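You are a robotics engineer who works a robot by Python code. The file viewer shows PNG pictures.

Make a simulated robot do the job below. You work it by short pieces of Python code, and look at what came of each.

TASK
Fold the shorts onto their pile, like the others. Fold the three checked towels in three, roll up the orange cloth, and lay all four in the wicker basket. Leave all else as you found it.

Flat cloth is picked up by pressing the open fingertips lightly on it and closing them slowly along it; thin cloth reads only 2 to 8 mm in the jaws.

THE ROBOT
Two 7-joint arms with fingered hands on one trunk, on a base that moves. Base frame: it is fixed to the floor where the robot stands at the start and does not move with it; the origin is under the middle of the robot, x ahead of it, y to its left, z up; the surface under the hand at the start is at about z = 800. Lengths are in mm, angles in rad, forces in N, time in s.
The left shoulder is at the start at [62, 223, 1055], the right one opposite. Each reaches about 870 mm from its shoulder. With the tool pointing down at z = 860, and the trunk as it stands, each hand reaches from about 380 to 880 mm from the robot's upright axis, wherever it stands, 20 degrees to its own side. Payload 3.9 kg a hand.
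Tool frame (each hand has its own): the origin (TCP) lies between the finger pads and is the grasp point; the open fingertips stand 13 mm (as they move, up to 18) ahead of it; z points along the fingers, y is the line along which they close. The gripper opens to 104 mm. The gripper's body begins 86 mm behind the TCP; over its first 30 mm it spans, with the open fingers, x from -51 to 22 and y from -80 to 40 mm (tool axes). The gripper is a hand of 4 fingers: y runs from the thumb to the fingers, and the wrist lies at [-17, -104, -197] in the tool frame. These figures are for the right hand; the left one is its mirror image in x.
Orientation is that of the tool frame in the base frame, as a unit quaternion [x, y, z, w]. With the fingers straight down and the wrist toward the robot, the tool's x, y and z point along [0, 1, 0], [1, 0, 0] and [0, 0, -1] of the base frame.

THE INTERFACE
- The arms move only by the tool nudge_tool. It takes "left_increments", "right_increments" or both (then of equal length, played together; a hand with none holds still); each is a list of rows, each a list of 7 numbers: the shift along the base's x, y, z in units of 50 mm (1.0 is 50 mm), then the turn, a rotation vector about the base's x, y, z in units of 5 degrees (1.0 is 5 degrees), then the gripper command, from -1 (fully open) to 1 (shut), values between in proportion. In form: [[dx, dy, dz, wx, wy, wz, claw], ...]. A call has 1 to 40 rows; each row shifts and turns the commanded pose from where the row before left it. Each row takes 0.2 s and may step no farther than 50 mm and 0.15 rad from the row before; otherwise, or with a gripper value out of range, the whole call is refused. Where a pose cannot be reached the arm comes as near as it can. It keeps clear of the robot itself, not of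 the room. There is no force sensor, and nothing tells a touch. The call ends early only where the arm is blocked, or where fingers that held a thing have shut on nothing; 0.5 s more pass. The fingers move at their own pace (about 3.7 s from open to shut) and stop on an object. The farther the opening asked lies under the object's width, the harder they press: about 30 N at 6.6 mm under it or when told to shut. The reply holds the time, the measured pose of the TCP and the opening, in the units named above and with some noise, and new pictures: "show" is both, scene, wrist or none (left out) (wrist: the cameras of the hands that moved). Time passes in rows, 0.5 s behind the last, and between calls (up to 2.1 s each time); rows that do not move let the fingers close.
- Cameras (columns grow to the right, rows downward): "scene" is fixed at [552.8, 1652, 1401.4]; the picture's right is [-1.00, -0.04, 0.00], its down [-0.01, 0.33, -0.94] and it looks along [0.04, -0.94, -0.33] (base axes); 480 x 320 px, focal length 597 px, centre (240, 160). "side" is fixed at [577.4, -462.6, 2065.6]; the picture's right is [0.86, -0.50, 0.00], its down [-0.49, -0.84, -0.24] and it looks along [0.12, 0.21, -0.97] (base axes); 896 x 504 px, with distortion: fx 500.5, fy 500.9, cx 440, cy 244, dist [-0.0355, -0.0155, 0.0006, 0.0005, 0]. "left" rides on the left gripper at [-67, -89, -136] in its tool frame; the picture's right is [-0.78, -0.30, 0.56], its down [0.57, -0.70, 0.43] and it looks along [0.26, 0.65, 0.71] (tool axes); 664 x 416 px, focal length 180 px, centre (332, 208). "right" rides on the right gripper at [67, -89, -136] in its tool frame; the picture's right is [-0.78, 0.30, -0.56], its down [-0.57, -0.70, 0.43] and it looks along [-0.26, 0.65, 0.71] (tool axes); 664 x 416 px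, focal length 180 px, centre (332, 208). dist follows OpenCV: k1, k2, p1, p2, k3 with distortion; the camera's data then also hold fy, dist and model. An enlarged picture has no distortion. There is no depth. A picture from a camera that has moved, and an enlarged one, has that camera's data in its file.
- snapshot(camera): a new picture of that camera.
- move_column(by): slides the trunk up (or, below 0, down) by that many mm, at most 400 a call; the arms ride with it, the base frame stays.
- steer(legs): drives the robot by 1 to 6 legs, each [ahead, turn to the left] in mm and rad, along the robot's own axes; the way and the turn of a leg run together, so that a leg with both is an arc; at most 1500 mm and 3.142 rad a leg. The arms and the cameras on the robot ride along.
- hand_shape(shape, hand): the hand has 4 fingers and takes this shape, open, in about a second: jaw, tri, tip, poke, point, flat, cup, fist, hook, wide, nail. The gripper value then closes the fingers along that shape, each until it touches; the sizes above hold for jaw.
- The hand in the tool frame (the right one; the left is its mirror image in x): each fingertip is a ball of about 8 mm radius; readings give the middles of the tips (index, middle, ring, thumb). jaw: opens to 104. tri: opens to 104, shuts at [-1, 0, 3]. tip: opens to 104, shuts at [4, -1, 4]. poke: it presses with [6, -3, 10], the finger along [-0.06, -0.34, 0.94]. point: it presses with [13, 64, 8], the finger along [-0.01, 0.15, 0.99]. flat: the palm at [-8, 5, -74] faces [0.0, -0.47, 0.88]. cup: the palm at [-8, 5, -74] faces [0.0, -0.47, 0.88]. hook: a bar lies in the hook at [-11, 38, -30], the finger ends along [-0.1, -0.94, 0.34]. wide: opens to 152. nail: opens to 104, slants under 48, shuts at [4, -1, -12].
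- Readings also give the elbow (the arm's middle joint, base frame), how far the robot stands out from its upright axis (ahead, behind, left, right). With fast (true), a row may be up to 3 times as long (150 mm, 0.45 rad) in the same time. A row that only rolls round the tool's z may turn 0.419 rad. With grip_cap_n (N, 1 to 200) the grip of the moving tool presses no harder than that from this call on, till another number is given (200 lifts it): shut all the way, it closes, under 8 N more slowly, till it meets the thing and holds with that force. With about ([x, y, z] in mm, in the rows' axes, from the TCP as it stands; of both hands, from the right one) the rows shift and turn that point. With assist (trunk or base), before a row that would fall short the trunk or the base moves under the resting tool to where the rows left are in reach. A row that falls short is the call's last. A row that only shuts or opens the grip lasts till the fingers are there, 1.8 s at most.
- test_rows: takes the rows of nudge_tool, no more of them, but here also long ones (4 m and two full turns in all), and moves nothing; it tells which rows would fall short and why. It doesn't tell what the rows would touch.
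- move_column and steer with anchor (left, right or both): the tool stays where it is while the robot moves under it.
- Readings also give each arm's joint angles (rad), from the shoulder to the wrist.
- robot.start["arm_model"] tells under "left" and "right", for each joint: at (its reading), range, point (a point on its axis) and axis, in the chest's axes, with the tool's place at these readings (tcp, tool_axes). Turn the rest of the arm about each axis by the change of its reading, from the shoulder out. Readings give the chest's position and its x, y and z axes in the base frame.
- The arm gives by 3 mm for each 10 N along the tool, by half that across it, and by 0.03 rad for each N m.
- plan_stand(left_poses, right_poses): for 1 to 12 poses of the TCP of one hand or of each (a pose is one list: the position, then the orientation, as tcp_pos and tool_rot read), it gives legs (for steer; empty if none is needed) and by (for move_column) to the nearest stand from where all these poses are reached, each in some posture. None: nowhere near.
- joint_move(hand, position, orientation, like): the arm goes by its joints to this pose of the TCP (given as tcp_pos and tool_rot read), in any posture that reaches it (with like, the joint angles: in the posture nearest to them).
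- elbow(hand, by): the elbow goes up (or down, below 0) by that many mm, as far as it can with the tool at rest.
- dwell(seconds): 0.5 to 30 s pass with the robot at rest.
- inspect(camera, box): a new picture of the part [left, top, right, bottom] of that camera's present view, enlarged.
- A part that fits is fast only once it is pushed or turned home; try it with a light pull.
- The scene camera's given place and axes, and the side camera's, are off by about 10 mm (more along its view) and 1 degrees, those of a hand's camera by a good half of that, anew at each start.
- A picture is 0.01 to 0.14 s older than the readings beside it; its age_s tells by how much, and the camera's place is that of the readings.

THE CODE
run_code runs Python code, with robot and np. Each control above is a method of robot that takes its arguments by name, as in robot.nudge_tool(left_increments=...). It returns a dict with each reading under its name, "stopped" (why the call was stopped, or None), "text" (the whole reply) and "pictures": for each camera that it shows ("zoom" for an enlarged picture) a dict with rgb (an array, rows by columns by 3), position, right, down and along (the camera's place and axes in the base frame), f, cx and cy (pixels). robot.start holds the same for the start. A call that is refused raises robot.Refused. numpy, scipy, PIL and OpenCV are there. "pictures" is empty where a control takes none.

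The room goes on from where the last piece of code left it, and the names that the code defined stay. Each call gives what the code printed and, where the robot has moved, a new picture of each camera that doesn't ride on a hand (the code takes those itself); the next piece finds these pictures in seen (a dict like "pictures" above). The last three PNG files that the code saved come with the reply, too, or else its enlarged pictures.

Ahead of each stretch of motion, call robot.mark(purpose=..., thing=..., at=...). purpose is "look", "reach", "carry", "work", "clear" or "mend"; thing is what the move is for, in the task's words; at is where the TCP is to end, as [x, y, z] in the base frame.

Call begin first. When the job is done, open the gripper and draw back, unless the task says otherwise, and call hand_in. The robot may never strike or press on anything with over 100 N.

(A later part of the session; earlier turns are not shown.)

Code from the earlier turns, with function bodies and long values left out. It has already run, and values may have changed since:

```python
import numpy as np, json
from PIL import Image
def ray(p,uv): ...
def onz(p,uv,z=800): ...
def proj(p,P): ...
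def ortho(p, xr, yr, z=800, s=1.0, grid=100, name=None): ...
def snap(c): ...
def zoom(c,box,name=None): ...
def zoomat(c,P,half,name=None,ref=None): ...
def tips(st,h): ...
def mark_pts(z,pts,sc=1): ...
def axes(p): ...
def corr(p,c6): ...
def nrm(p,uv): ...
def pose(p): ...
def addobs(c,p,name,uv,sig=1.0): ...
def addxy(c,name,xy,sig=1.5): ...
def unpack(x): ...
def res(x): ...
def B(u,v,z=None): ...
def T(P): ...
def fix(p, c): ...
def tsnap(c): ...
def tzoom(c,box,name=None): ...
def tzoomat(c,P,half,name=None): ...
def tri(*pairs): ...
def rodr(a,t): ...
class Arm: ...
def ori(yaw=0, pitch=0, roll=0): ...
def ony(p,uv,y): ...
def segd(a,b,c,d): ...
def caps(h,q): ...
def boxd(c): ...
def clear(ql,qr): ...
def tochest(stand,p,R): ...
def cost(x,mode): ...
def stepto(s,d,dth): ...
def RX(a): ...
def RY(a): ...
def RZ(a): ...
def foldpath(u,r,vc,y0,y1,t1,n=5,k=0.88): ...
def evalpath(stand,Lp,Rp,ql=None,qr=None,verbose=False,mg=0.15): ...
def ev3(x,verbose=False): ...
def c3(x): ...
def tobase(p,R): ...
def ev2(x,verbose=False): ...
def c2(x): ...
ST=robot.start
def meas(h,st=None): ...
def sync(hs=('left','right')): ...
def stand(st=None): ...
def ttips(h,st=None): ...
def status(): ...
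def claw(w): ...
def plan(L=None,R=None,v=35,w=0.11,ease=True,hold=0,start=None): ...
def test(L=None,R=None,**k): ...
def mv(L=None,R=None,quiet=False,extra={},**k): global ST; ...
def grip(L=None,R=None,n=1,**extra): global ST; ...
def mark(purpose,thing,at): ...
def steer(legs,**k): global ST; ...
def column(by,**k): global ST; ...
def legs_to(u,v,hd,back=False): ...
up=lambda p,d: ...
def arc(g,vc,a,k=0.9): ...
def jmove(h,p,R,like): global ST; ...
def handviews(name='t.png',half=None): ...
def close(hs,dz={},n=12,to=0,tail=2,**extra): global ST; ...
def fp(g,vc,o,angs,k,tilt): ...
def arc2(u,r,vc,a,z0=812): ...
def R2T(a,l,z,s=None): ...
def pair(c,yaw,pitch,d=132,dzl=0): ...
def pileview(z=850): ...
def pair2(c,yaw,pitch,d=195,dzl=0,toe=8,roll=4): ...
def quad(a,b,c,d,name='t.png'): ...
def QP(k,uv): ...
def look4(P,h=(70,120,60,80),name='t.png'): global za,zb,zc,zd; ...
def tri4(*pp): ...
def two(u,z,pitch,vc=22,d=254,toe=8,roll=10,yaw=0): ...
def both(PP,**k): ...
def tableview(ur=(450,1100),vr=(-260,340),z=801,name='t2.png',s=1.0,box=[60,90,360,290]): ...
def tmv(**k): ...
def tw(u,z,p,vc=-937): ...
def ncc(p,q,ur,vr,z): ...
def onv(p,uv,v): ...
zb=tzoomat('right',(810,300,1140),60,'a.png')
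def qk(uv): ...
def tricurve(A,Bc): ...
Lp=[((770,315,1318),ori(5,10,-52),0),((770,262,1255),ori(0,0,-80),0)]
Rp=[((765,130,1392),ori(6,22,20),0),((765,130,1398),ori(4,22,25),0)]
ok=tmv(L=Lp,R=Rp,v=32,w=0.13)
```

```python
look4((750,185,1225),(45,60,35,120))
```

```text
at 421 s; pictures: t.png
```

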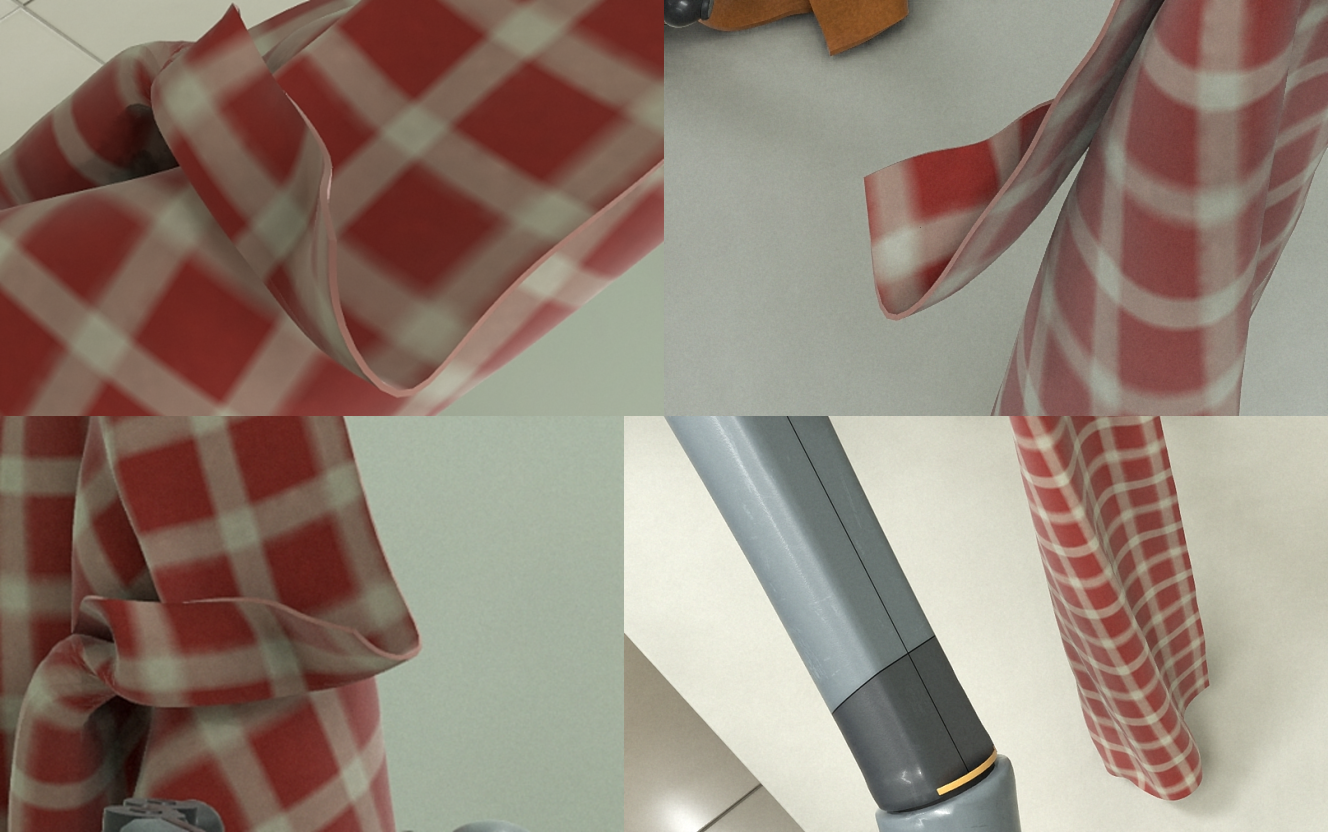

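```python
tri4((405,393),(893,318),(420,648))
tri4((236,5),(85,597)); tri4((330,165),(865,177),(270,600)); tri4((236,5),(865,177)); tri4((236,5),(1050,102))
tri4((155,95),(115,690)); tri4((140,110),(100,670))
za2=tzoomat('left',(790,175,1215),25,'a.png'); zc2=tzoomat('scene',(785,175,1215),28,'b.png')
```

```text
[ 721.9  192.4 1220.5] [3.9, 1.6, 2.5]
[ 803.3  160.  1229.2] [0.7, 0.7]
[ 751.5  214.8 1232. ] [2.6, 10.3, 12.5]
[ 760.2  225.6 1226.8] [16.7, 16.7]
[ 785.   190.7 1228.1] [6.2, 6.2]
[ 796.   157.4 1204.4] [2.3, 2.3]
[ 798.3  148.9 1203.1] [7.3, 7.3]
at 421 s; pictures: a.png, b.png
```

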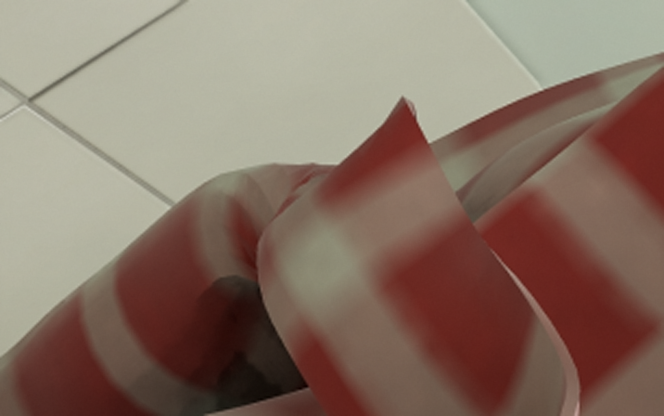

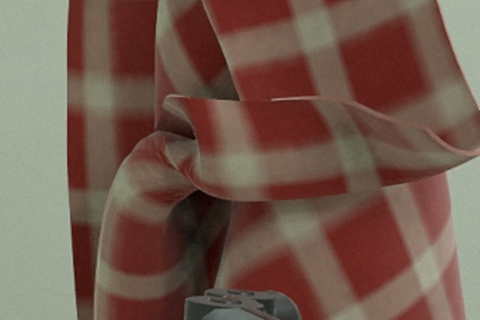

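```python
ed=tricurve([(660,163),(600,213),(530,270),(470,335)],[(1125,0),(1075,80),(1030,150),(985,215),(935,290),(900,316)])
print('inner'); _=tricurve([(545,207),(420,125),(520,30)],[(1160,0),(1135,60),(1090,145),(1030,215),(960,280)])
print(np.round(zb['position']))
look4((745,180,1280),(90,110,45,120))
```

```text
(660, 163) [ 735.  175. 1276.] [0.0, 0.0] [1013.  175.]
(600, 213) [ 731.  179. 1263.] [0.0, 0.0] [984. 216.]
(530, 270) [ 728.  182. 1248.] [0.1, 0.1] [955. 260.]
(470, 335) [ 722.  188. 1234.] [0.0, 0.0] [912. 307.]
inner
(545, 207) [ 737.  172. 1256.] [0.0, 0.0] [1025.  220.]
(420, 125) [ 760.  170. 1246.] [0.0, 0.0] [1082.  154.]
(520, 30) [ 768.  165. 1272.] [0.1, 0.1] [1128.   72.]
[ 622.  123. 1509.]
at 421 s; pictures: t.png
```

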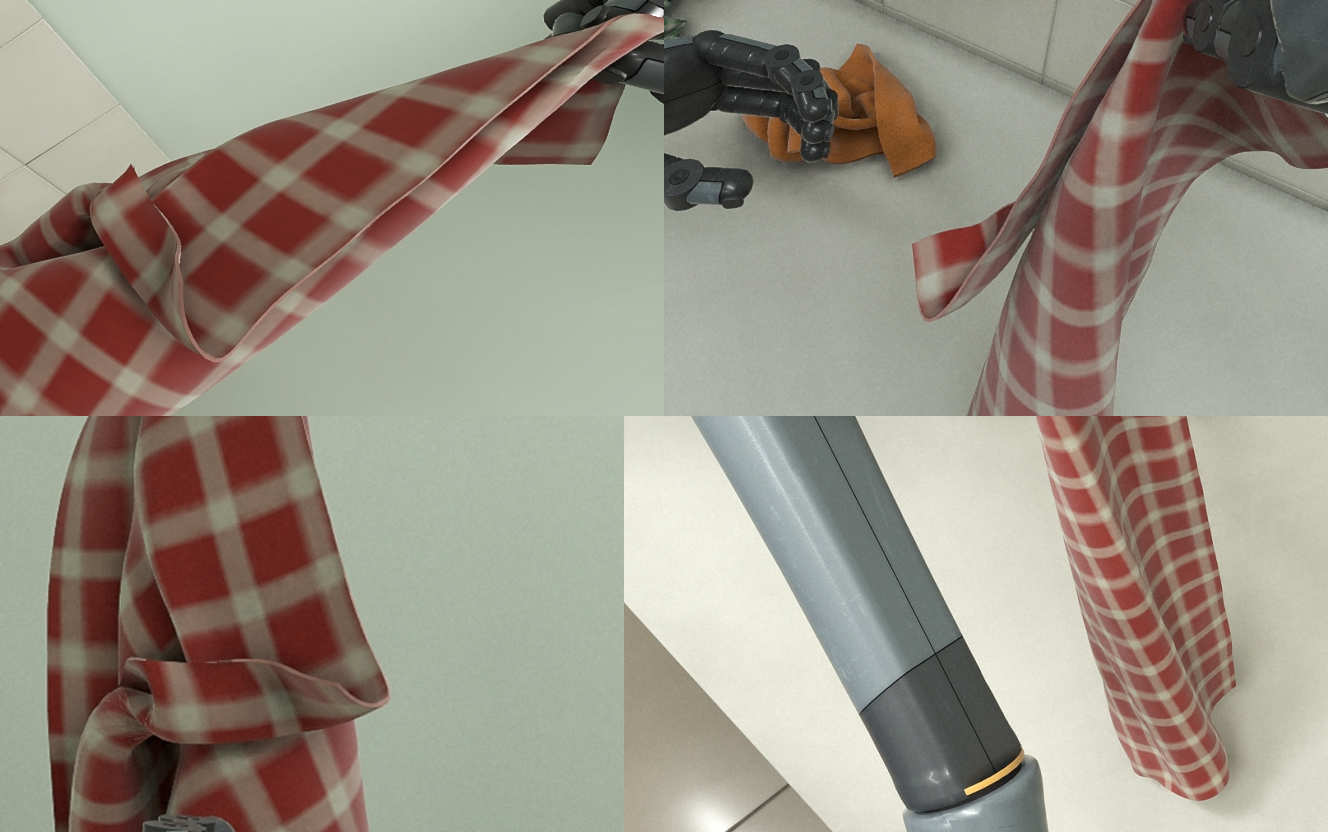

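```python
mark('mend','red checked towel',(785,178,1225))
Lp=[((755,305,1235),ori(12,0,-90),22),((745,268,1270),ori(23,0,-90),22)]
Rp=[((765,130,1398),ori(-18,22,25),0),((765,130,1398),ori(-41,22,25),0)]
ok=tmv(L=Lp,R=Rp,v=25,w=0.09,hold=2)
```

```text
13 rows: every row is in reach
left fingertips at the last pose, as now bent (base frame): [[689.0, 435.0, 1280.0], [689.0, 435.0, 1260.0], [687.0, 438.0, 1239.0], [648.0, 407.0, 1271.0]]
right fingertips at the last pose, as now bent (base frame): [[728.0, 297.0, 1401.0], [723.0, 281.0, 1394.0], [712.0, 266.0, 1388.0], [716.0, 294.0, 1397.0]]
t 423.9 stand [ 184.3  255.5   -0.3 1324.8] stopped None
left [ 743.7  266.8 1271.2] err [-1.3 -1.2  1.2] rot err 0.4 w 21.0 q [ 0.27  0.66 -0.61  2.24 -0.21 -0.61  2.44] tipz [1279.4 1260.5 1240.1 1271.4]
right [ 764.7  128.  1398.7] err [-0.3 -2.   0.7] rot err 0.3 w 2.5 q [ 1.2   0.85 -0.66  2.17  0.47 -2.01  1.71] tipz [1402.2 1395.8 1388.9 1397.4]
at 424 s; pictures: scene, side
```

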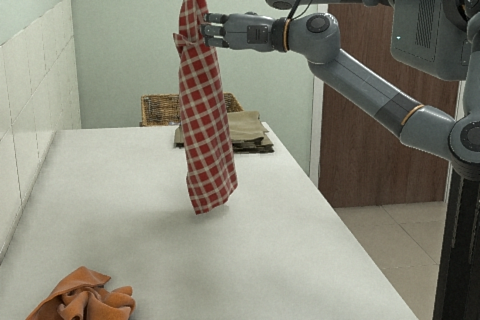

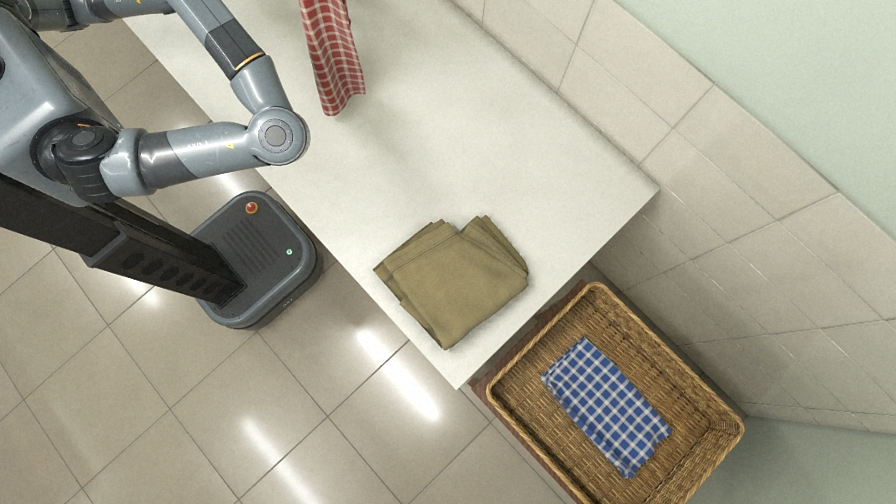

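```python
look4((785,180,1240),(80,90,45,120))
```

```text
at 426 s; pictures: t.png
```

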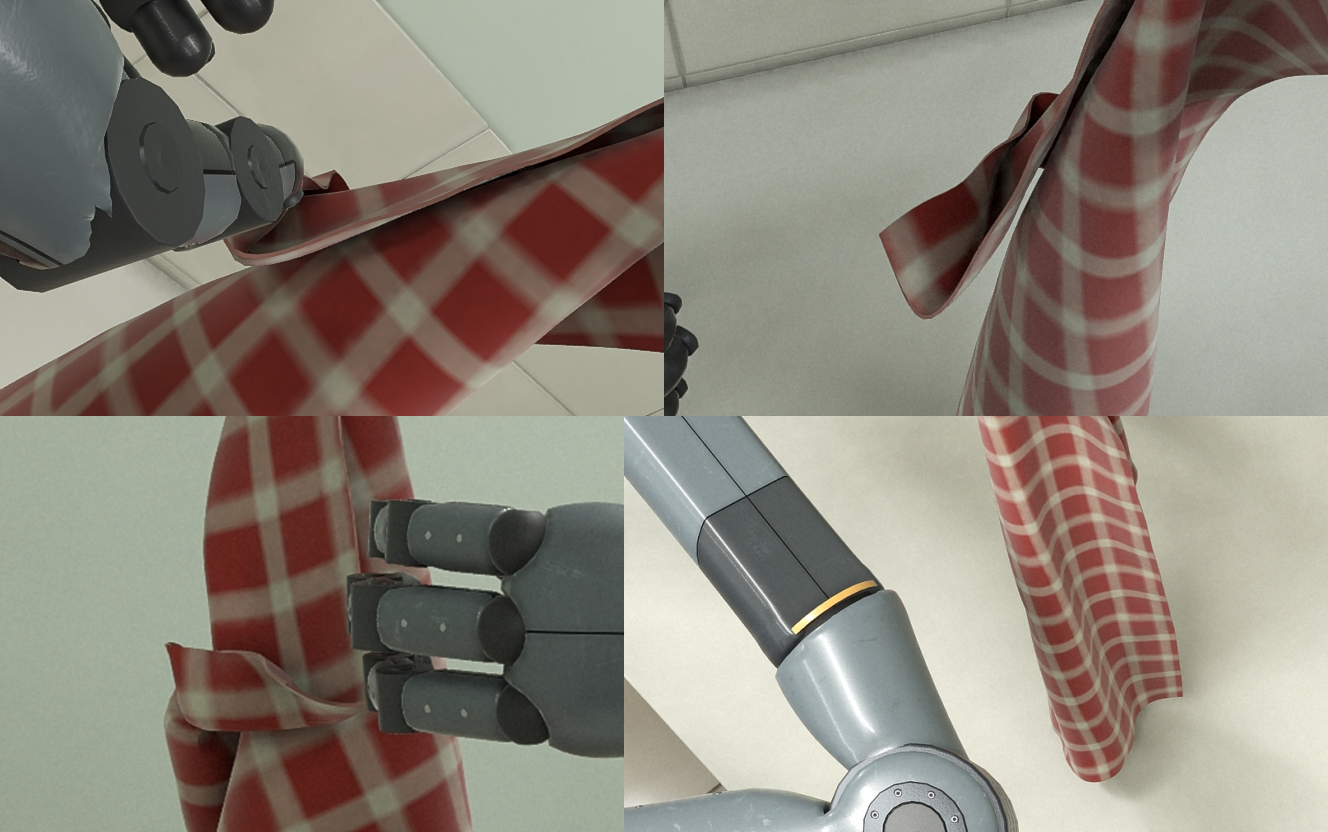

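```python
tri4((232,250),(927,318)); tri4((881,236),(255,655)); tri4((1045,95),(168,645))
RE=[(1105,0),(1075,70),(1045,130),(1005,195),(965,265),(935,312)]
ed=tricurve([(600,130),(500,170),(420,200),(340,232),(270,258)],RE)
print('scene'); _=tricurve([(345,440),(353,520),(360,570)],RE)
print('tube'); _=tricurve([(500,185),(400,222),(300,262)],[(1115,20),(1080,90),(1045,170),(1010,250),(985,330)])
```

```text
[ 769.5  203.  1217. ] [0.8, 0.8]
[ 801.1  215.1 1233. ] [6.7, 6.7]
[ 829.3  151.9 1231.1] [0.5, 0.5]
(600, 130) [ 764.  178. 1322.] [0.0, 0.0] [1047.  127.]
(500, 170) [ 754.  194. 1298.] [0.0, 0.0] [983. 234.]
(420, 200) [ 748.  205. 1279.] [0.0, 0.0] [938. 308.]
(340, 232) [ 756.  203. 1254.] [1.4, 1.4] [936. 310.]
(270, 258) [ 765.  200. 1228.] [2.6, 2.6] [936. 310.]
scene
(345, 440) [ 775.  175. 1296.] [0.1, 0.1] [1038.  141.]
(353, 520) [ 773.  183. 1273.] [0.1, 0.1] [1004.  196.]
(360, 570) [ 772.  188. 1258.] [0.1, 0.1] [984. 231.]
tube
(500, 185) [ 767.  174. 1291.] [0.0, 0.0] [1043.  174.]
(400, 222) [ 772.  175. 1259.] [0.0, 0.0] [1026.  213.]
(300, 262) [ 776.  177. 1223.] [0.0, 0.0] [1008.  256.]
at 426 s; pictures: none, as the robot has not moved
```

```python
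O=ori(23,0,-90)
ok=tmv(L=[((763,215,1278),O,20),((773,191,1266),O,18),((777,186,1240),O,18),((777,187,1214),O,18)],v=16,hold=1)
print(np.round(ttips('left')))
look4((780,185,1215),(70,70,40,120))
```

```text
12 rows: every row is in reach
left fingertips at the last pose, as now bent (base frame): [[734.0, 360.0, 1223.0], [734.0, 360.0, 1204.0], [732.0, 363.0, 1184.0], [702.0, 338.0, 1215.0]]
t 428.2 stand [ 184.5  255.8   -0.3 1325.5] stopped None
left [ 776.7  186.2 1214.7] err [-0.3 -0.8  0.7] rot err 0.3 w 18.2 q [ 0.33  0.36 -0.73  1.92 -0.47 -0.52  2.48] tipz [1222.9 1204.1 1184.2 1214.5]
right [ 764.9  128.5 1398.5] err [-0.1 -1.5  0.5] rot err 0.4 w 2.5 q [ 1.2   0.85 -0.65  2.17  0.47 -2.    1.71] tipz [1402.  1395.6 1388.7 1397.2]
[[ 794.  189. 1223.]
 [ 794.  190. 1204.]
 [ 793.  194. 1184.]
 [ 761.  177. 1215.]]
at 429 s; pictures: scene, side, t.png
```

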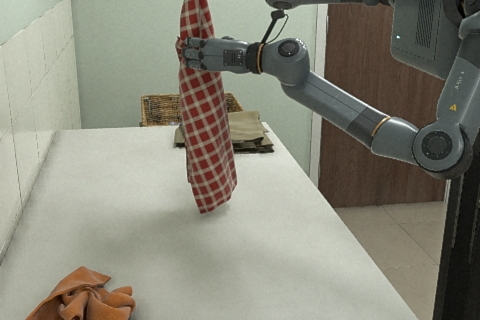

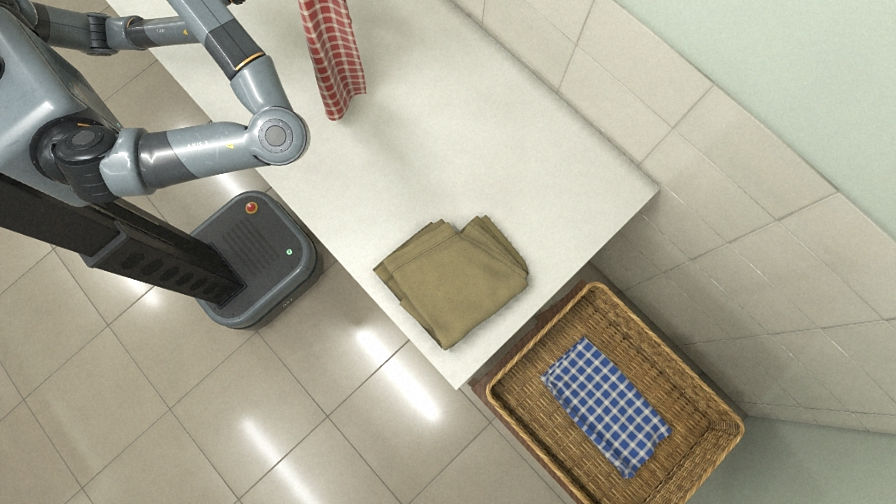

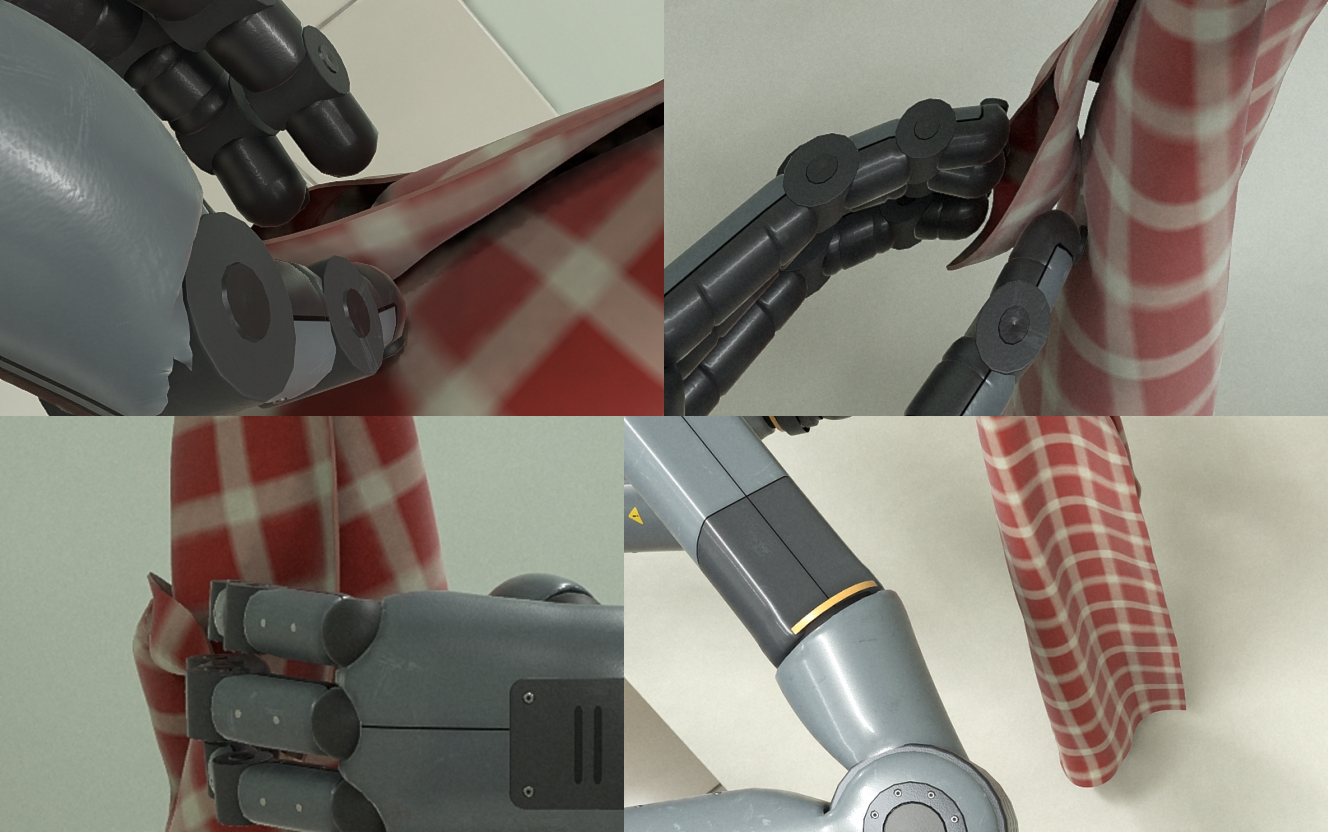

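```python
close(['left'],n=4,tail=2); print(ST['left_fingertips'])
mark('work','red checked towel',(765,325,1385))
Lp=[((772,255,1248),ori(12,5,-70),0),((768,305,1310),ori(2,15,-40),0),((765,325,1385),ori(-8,22,-12),0)]
Rp=[((765,130,1394),ori(-25,22,22),0),((765,130,1390),ori(-8,22,17),0),((765,128,1385),ori(8,22,12),0)]
ok=tmv(L=Lp,R=Rp,v=30,w=0.12,hold=2)
look4((770,230,1280),(200,200,110,120))
```

```text
t 431.5 stand [ 184.5  255.7   -0.3 1325.5] stopped None
left [ 776.4  185.7 1215.3] err [-0.6 -1.3  1.3] rot err 0.4 w 2.2 q [ 0.33  0.36 -0.73  1.92 -0.47 -0.52  2.48] tipz [1223.5 1204.3 1185.7 1216.5]
right [ 764.9  128.4 1398.5] err [-0.1 -1.6  0.5] rot err 0.4 w 2.5 q [ 1.2   0.85 -0.65  2.17  0.47 -2.    1.71] tipz [1402.  1395.6 1388.7 1397.2]
[[-8.1, 9.6, 4.3], [11.0, 7.7, 3.2], [29.6, 4.3, 0.5], [-1.2, 0.3, -0.3]]
16 rows: every row is in reach
left fingertips at the last pose, as now bent (base frame): [[685.0, 477.0, 1388.0], [683.0, 495.0, 1384.0], [679.0, 514.0, 1381.0], [673.0, 483.0, 1386.0]]
right fingertips at the last pose, as now bent (base frame): [[723.0, 302.0, 1387.0], [731.0, 286.0, 1383.0], [734.0, 267.0, 1381.0], [717.0, 290.0, 1384.0]]
t 435.1 stand [ 184.5  255.9   -0.3 1325. ] stopped None
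left [ 764.   323.7 1386.1] err [-1.  -1.3  1.1] rot err 0.3 w 0.3 q [ 1.51  1.35 -1.01  2.23  1.08 -1.11  1.32] tipz [1387.3 1384.  1380.4 1388.1]
right [ 764.8  126.2 1385.3] err [-0.2 -1.8  0.3] rot err 0.1 w 2.5 q [ 0.95  1.04 -0.33  2.2   0.97 -1.43  0.97] tipz [1387.2 1384.5 1381.6 1384.5]
at 436 s; pictures: scene, side, t.png
```

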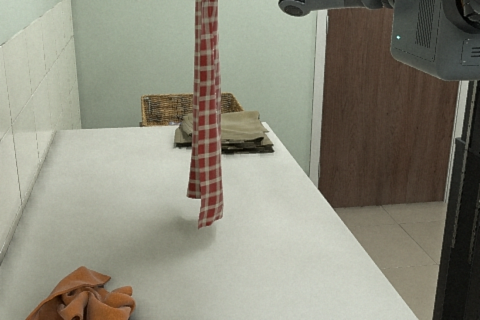

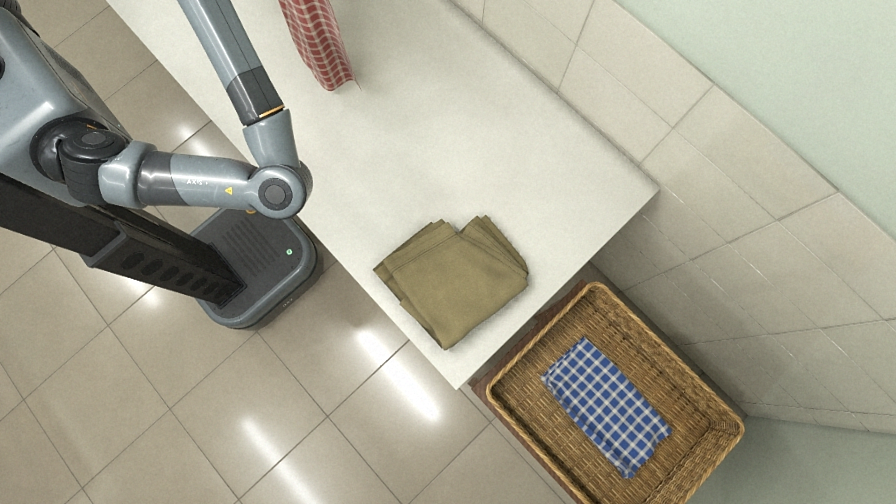

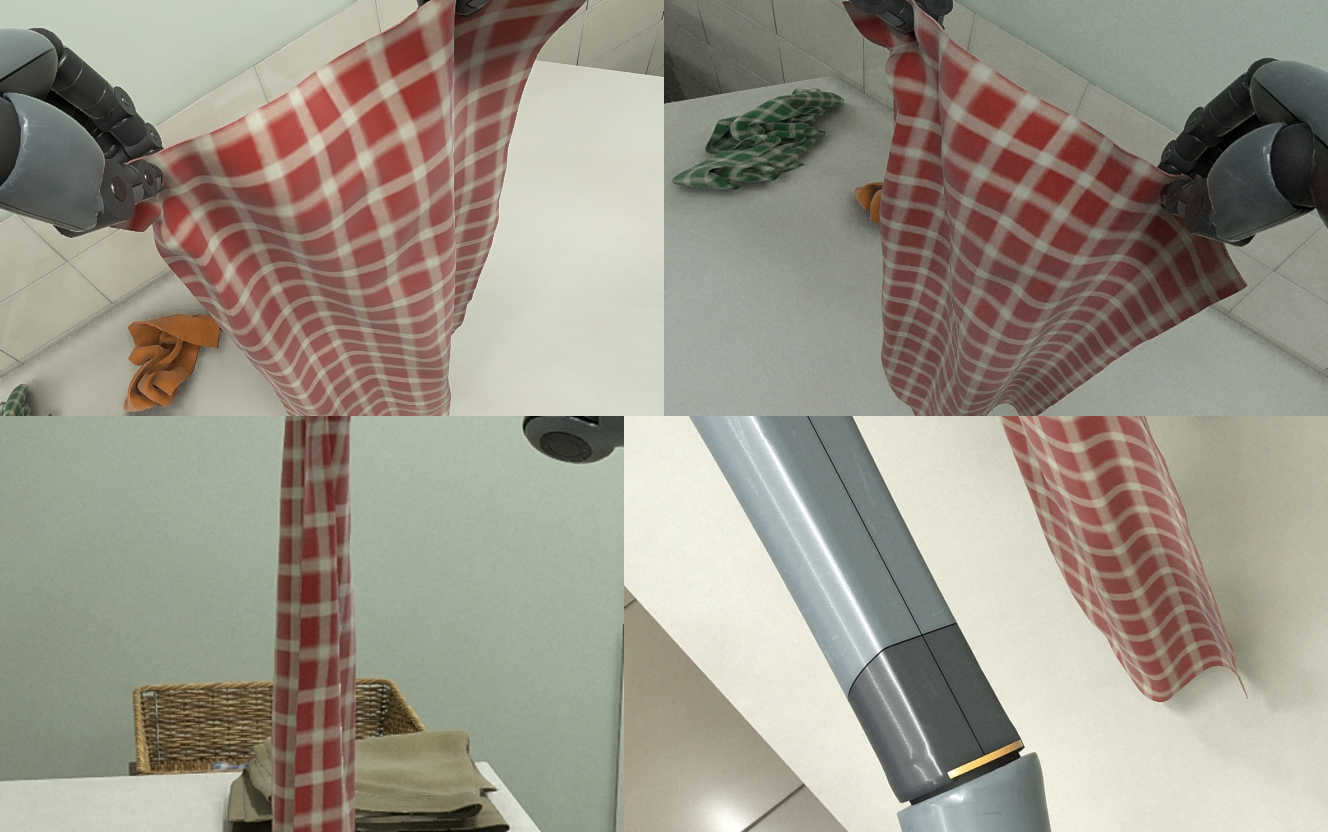

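```python
look4((770,335,1335),(35,35,60,120))
```

```text
at 440 s; pictures: t.png
```

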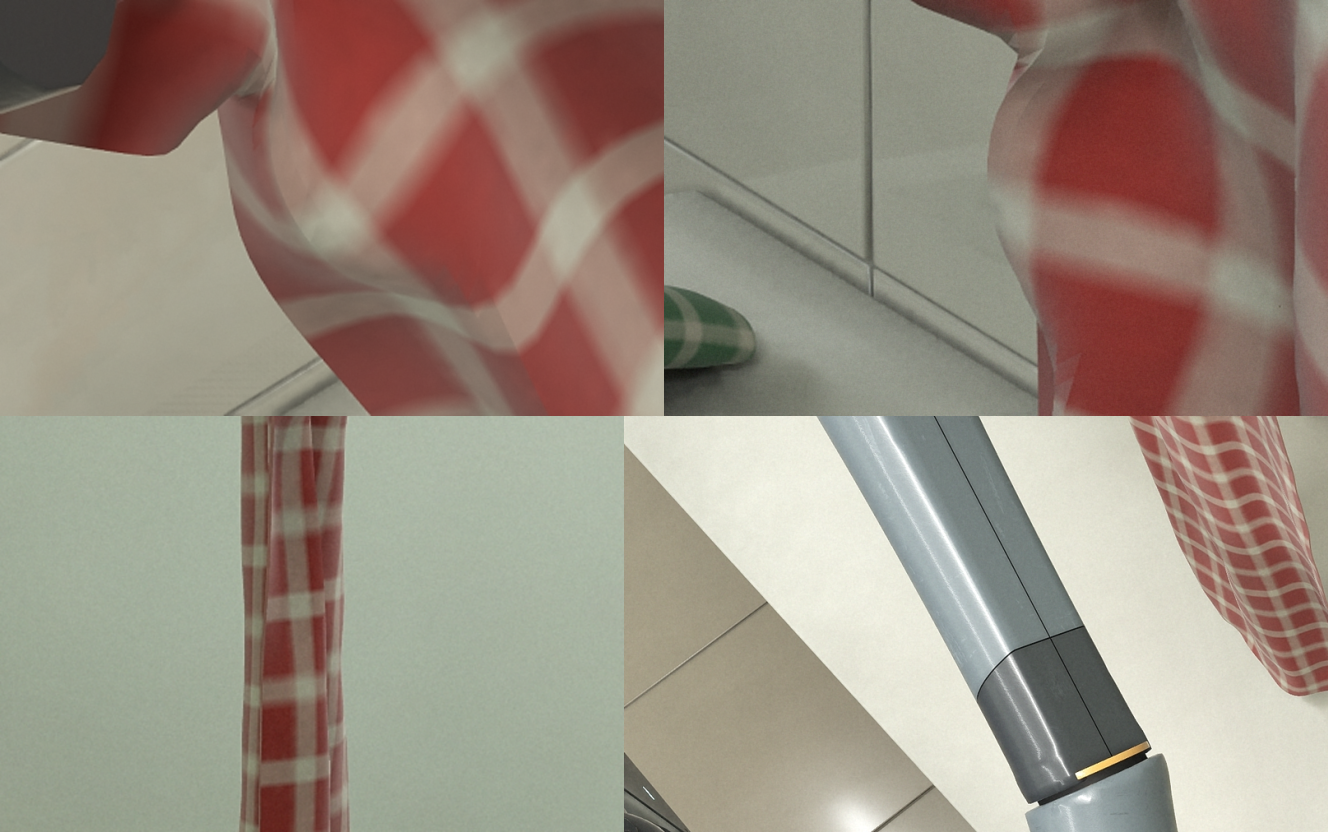

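```python
look4((770,200,880),(60,60,50,70))
ps=tsnap('scene')
```

```text
at 440 s; pictures: t.png
```

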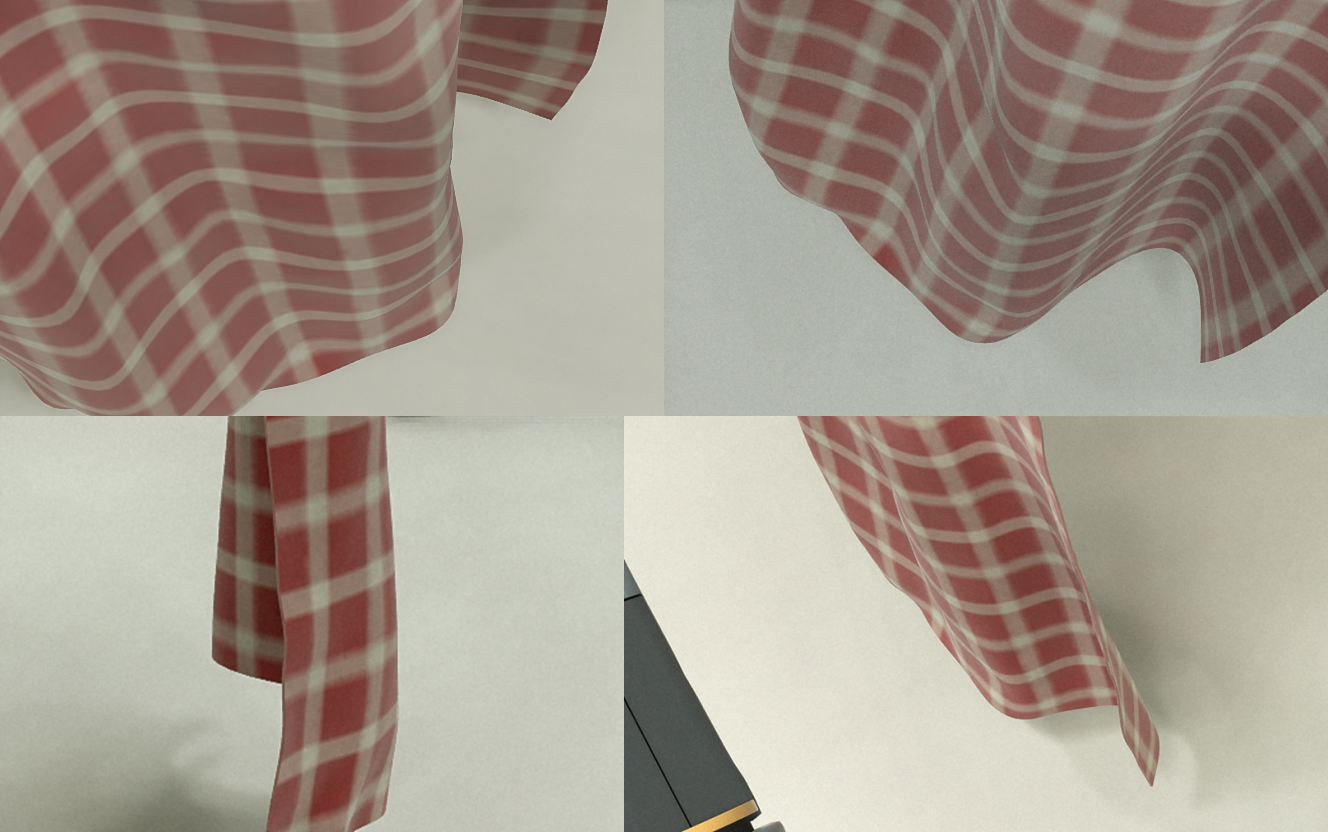

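```python
tri4((551,119),(1201,362),(1152,786))
tri4((985,342),(1015,718))
print(np.round(onv(ps,(198,228),335)),np.round(onv(ps,(221,218),335)))
```

```text
[773.5  96.1 842.9] [6.0, 3.9, 4.2]
[748.2 175.2 846.8] [1.9, 1.9]
[802. 335. 845.] [752. 335. 865.]
at 440 s; pictures: none, as the robot has not moved
```

```python
mark('work','red checked towel',(634,226,826))
k=dict(vc=222,d=198,toe=8,roll=10)
P1=[two(790,1335,18,**k),two(890,1255,12,**k),two(995,1160,12,**k)]
P2=[two(975,1138,14,**k),two(880,1055,22,**k),two(780,960,30,**k),two(682,868,40,**k),two(634,826,45,**k)]
r=test(**both(P1+P2,v=35))
```

```text
25 rows: every row is in reach
left fingertips at the last pose, as now bent (base frame): [[557.0, 444.0, 831.0], [555.0, 463.0, 830.0], [550.0, 481.0, 828.0], [548.0, 450.0, 829.0]]
right fingertips at the last pose, as now bent (base frame): [[595.0, 268.0, 829.0], [604.0, 252.0, 830.0], [607.0, 232.0, 828.0], [592.0, 256.0, 825.0]]
at 440 s; pictures: scene, side
```

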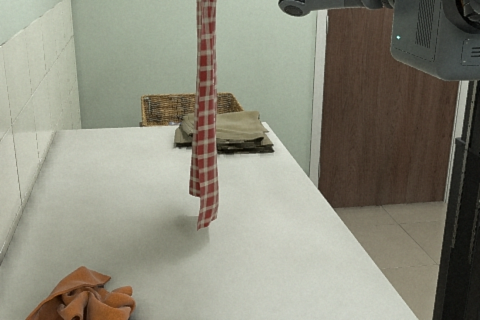

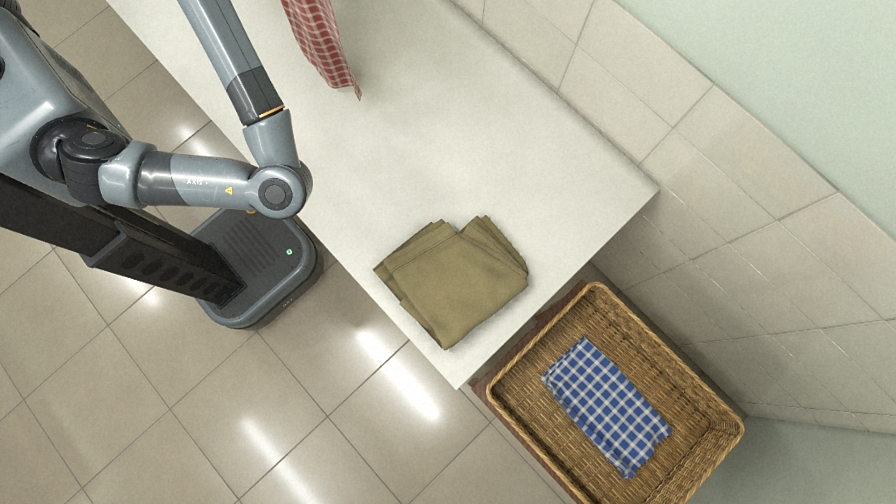

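```python
mv(**both(P1,v=35),quiet=True)
pa=tsnap('scene')
mv(**both(P2,v=32))
pb=tsnap('side'); 
look4((800,210,805),(200,200,110,150))
Image.fromarray(pa['rgb']).save('a.png')
```

```text
t 447.1 stand [ 184.4  256.    -0.3 1325.4] stopped None
left [633.  319.3 827.1] err [-1.  -1.7  1.1] rot err 0.1 w 0.0 q [ 0.26  0.72 -1.43  1.47 -1.4  -1.04  2.37] tipz [831.  830.3 827.7 829.1]
right [633.5 121.2 826. ] err [-0.5 -1.8  0. ] rot err 0.3 w 2.2 q [-0.16  0.69 -0.79  1.5  -1.98 -0.63  2.61] tipz [828.9 830.6 828.3 825. ]
at 447 s; pictures: scene, side, t.png, a.png
```

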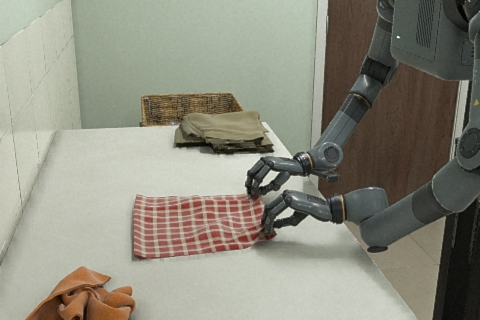

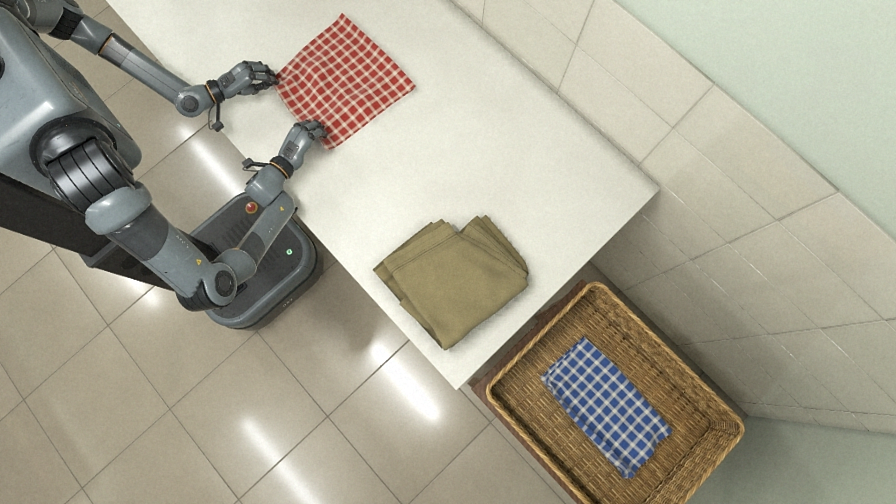

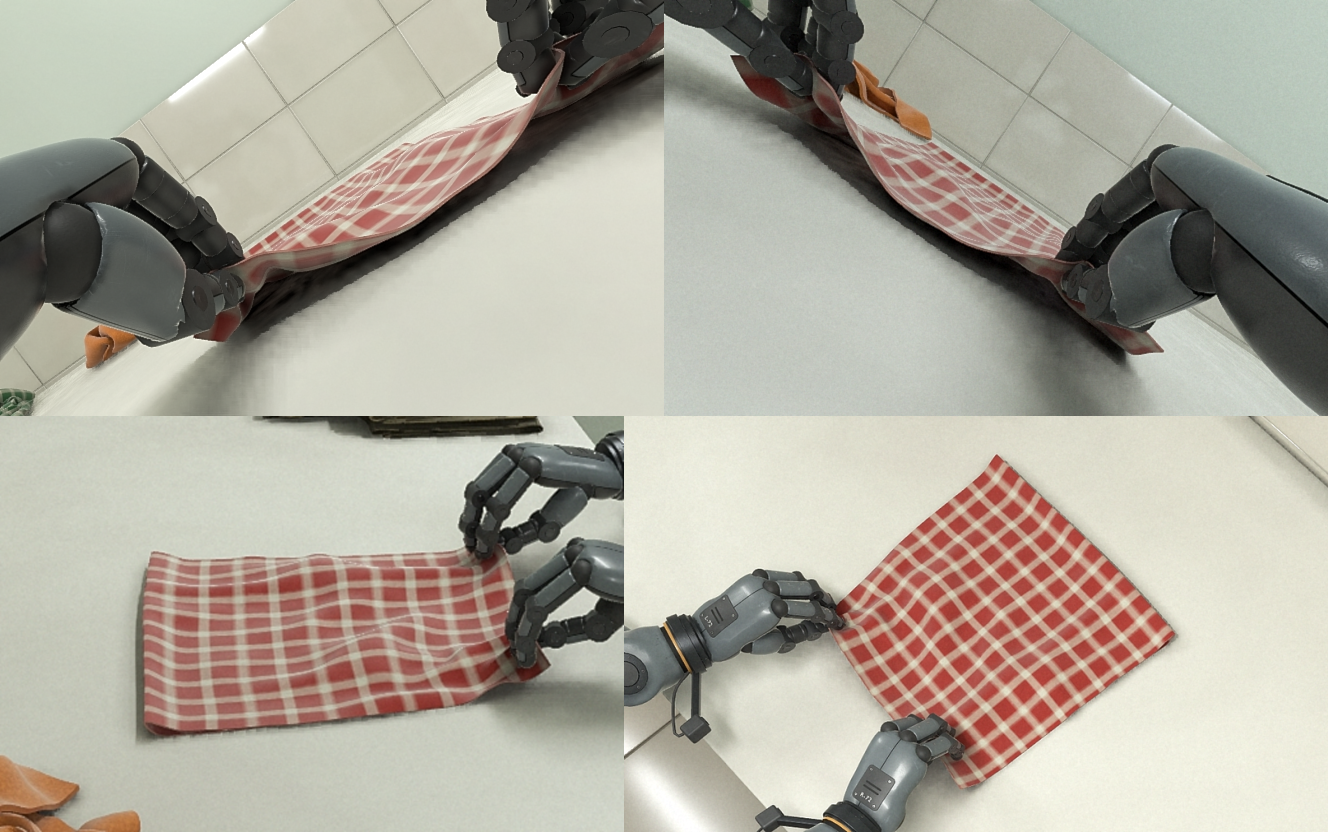

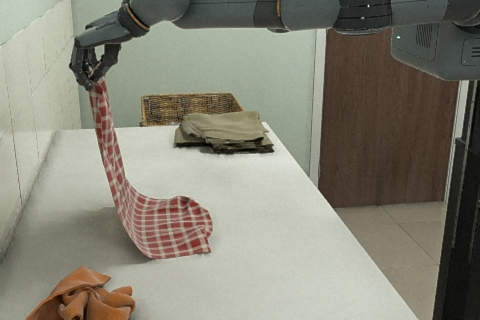

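```python
look4((675,330,812),(40,40,25,35))
ortho(tzoomat('side',(800,210,803),110),(580,1020),(20,400),803,2,50,'a.png')
```

```text
at 447 s; pictures: t.png, a.png
```

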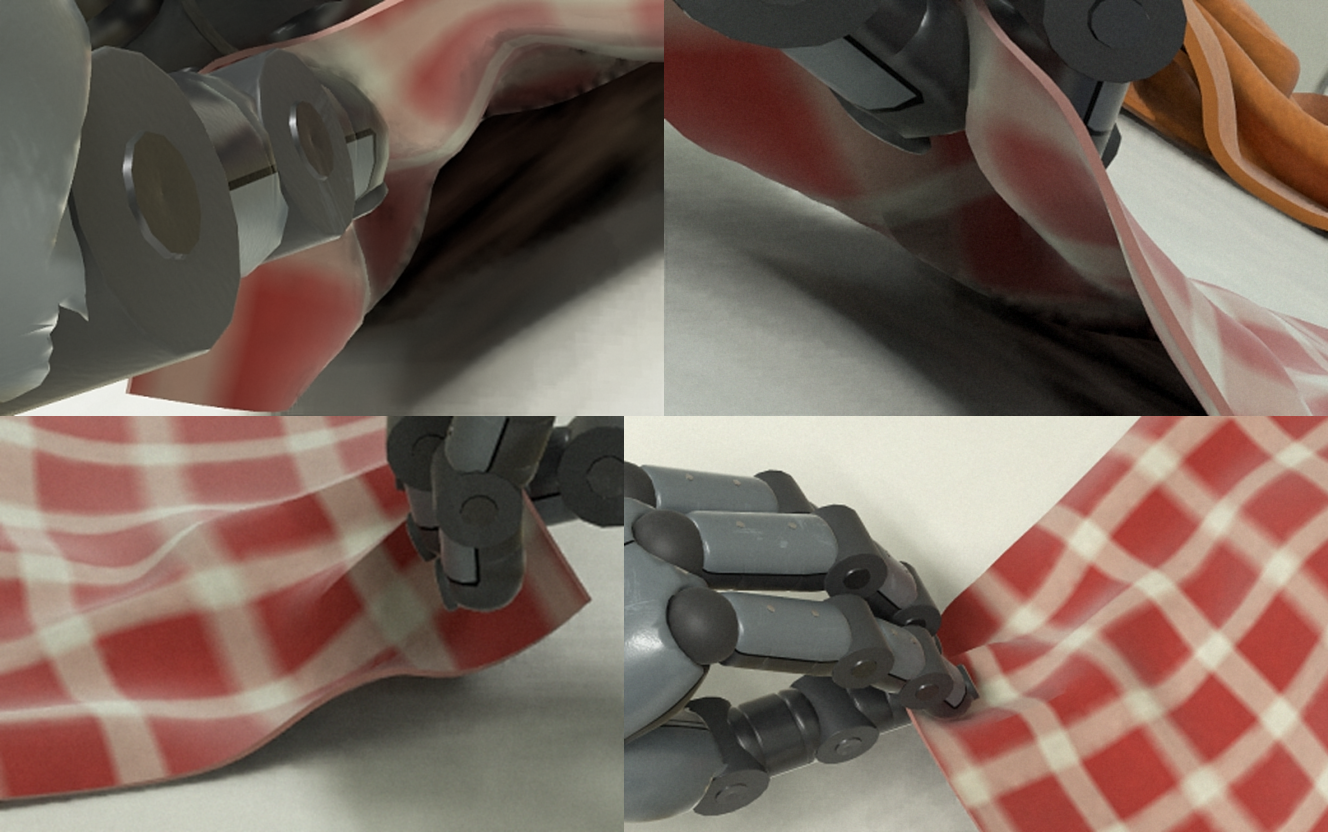

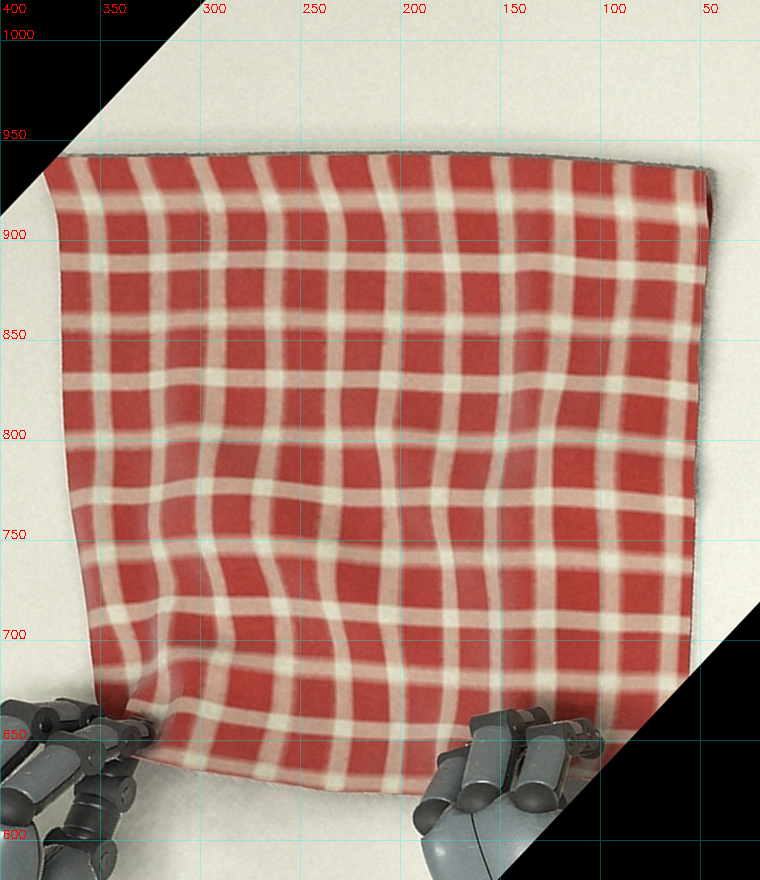

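```python
mark('mend','red checked towel',(614,222,826))
k=dict(vc=216,d=200,toe=8,roll=10)
P1=[two(665,930,38,**k),two(770,1060,26,**k),two(900,1165,15,**k),two(1005,1205,12,**k)]
P2=[two(960,1200,12,**k),two(858,1150,16,**k),two(748,1082,24,**k),two(666,984,32,**k),two(626,896,38,**k),two(614,826,42,**k)]
r=test(**both(P1+P2,v=35))
```

```text
35 rows: every row is in reach
left fingertips at the last pose, as now bent (base frame): [[539.0, 434.0, 831.0], [536.0, 453.0, 829.0], [532.0, 472.0, 827.0], [530.0, 442.0, 829.0]]
right fingertips at the last pose, as now bent (base frame): [[577.0, 256.0, 829.0], [587.0, 241.0, 830.0], [589.0, 221.0, 828.0], [574.0, 244.0, 825.0]]
at 447 s; pictures: scene, side
```

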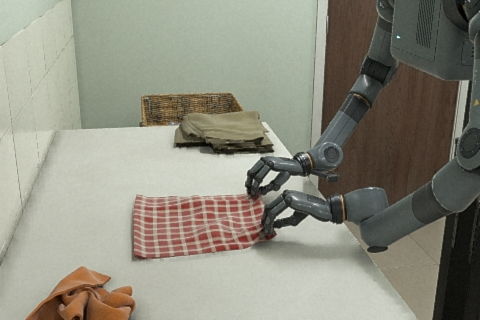

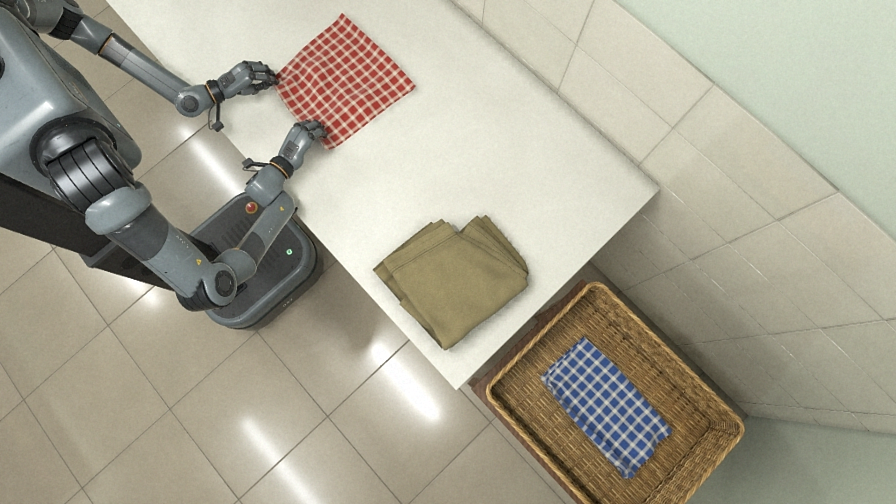

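```python
mv(**both(P1,v=38),quiet=True)
zc=tzoomat('scene',(900,210,950),130,'a.png')
ps=tsnap('scene')
zd=tzoomat('side',(850,210,803),110,'b.png')
```

```text
at 453 s; pictures: scene, side, a.png, b.png
```

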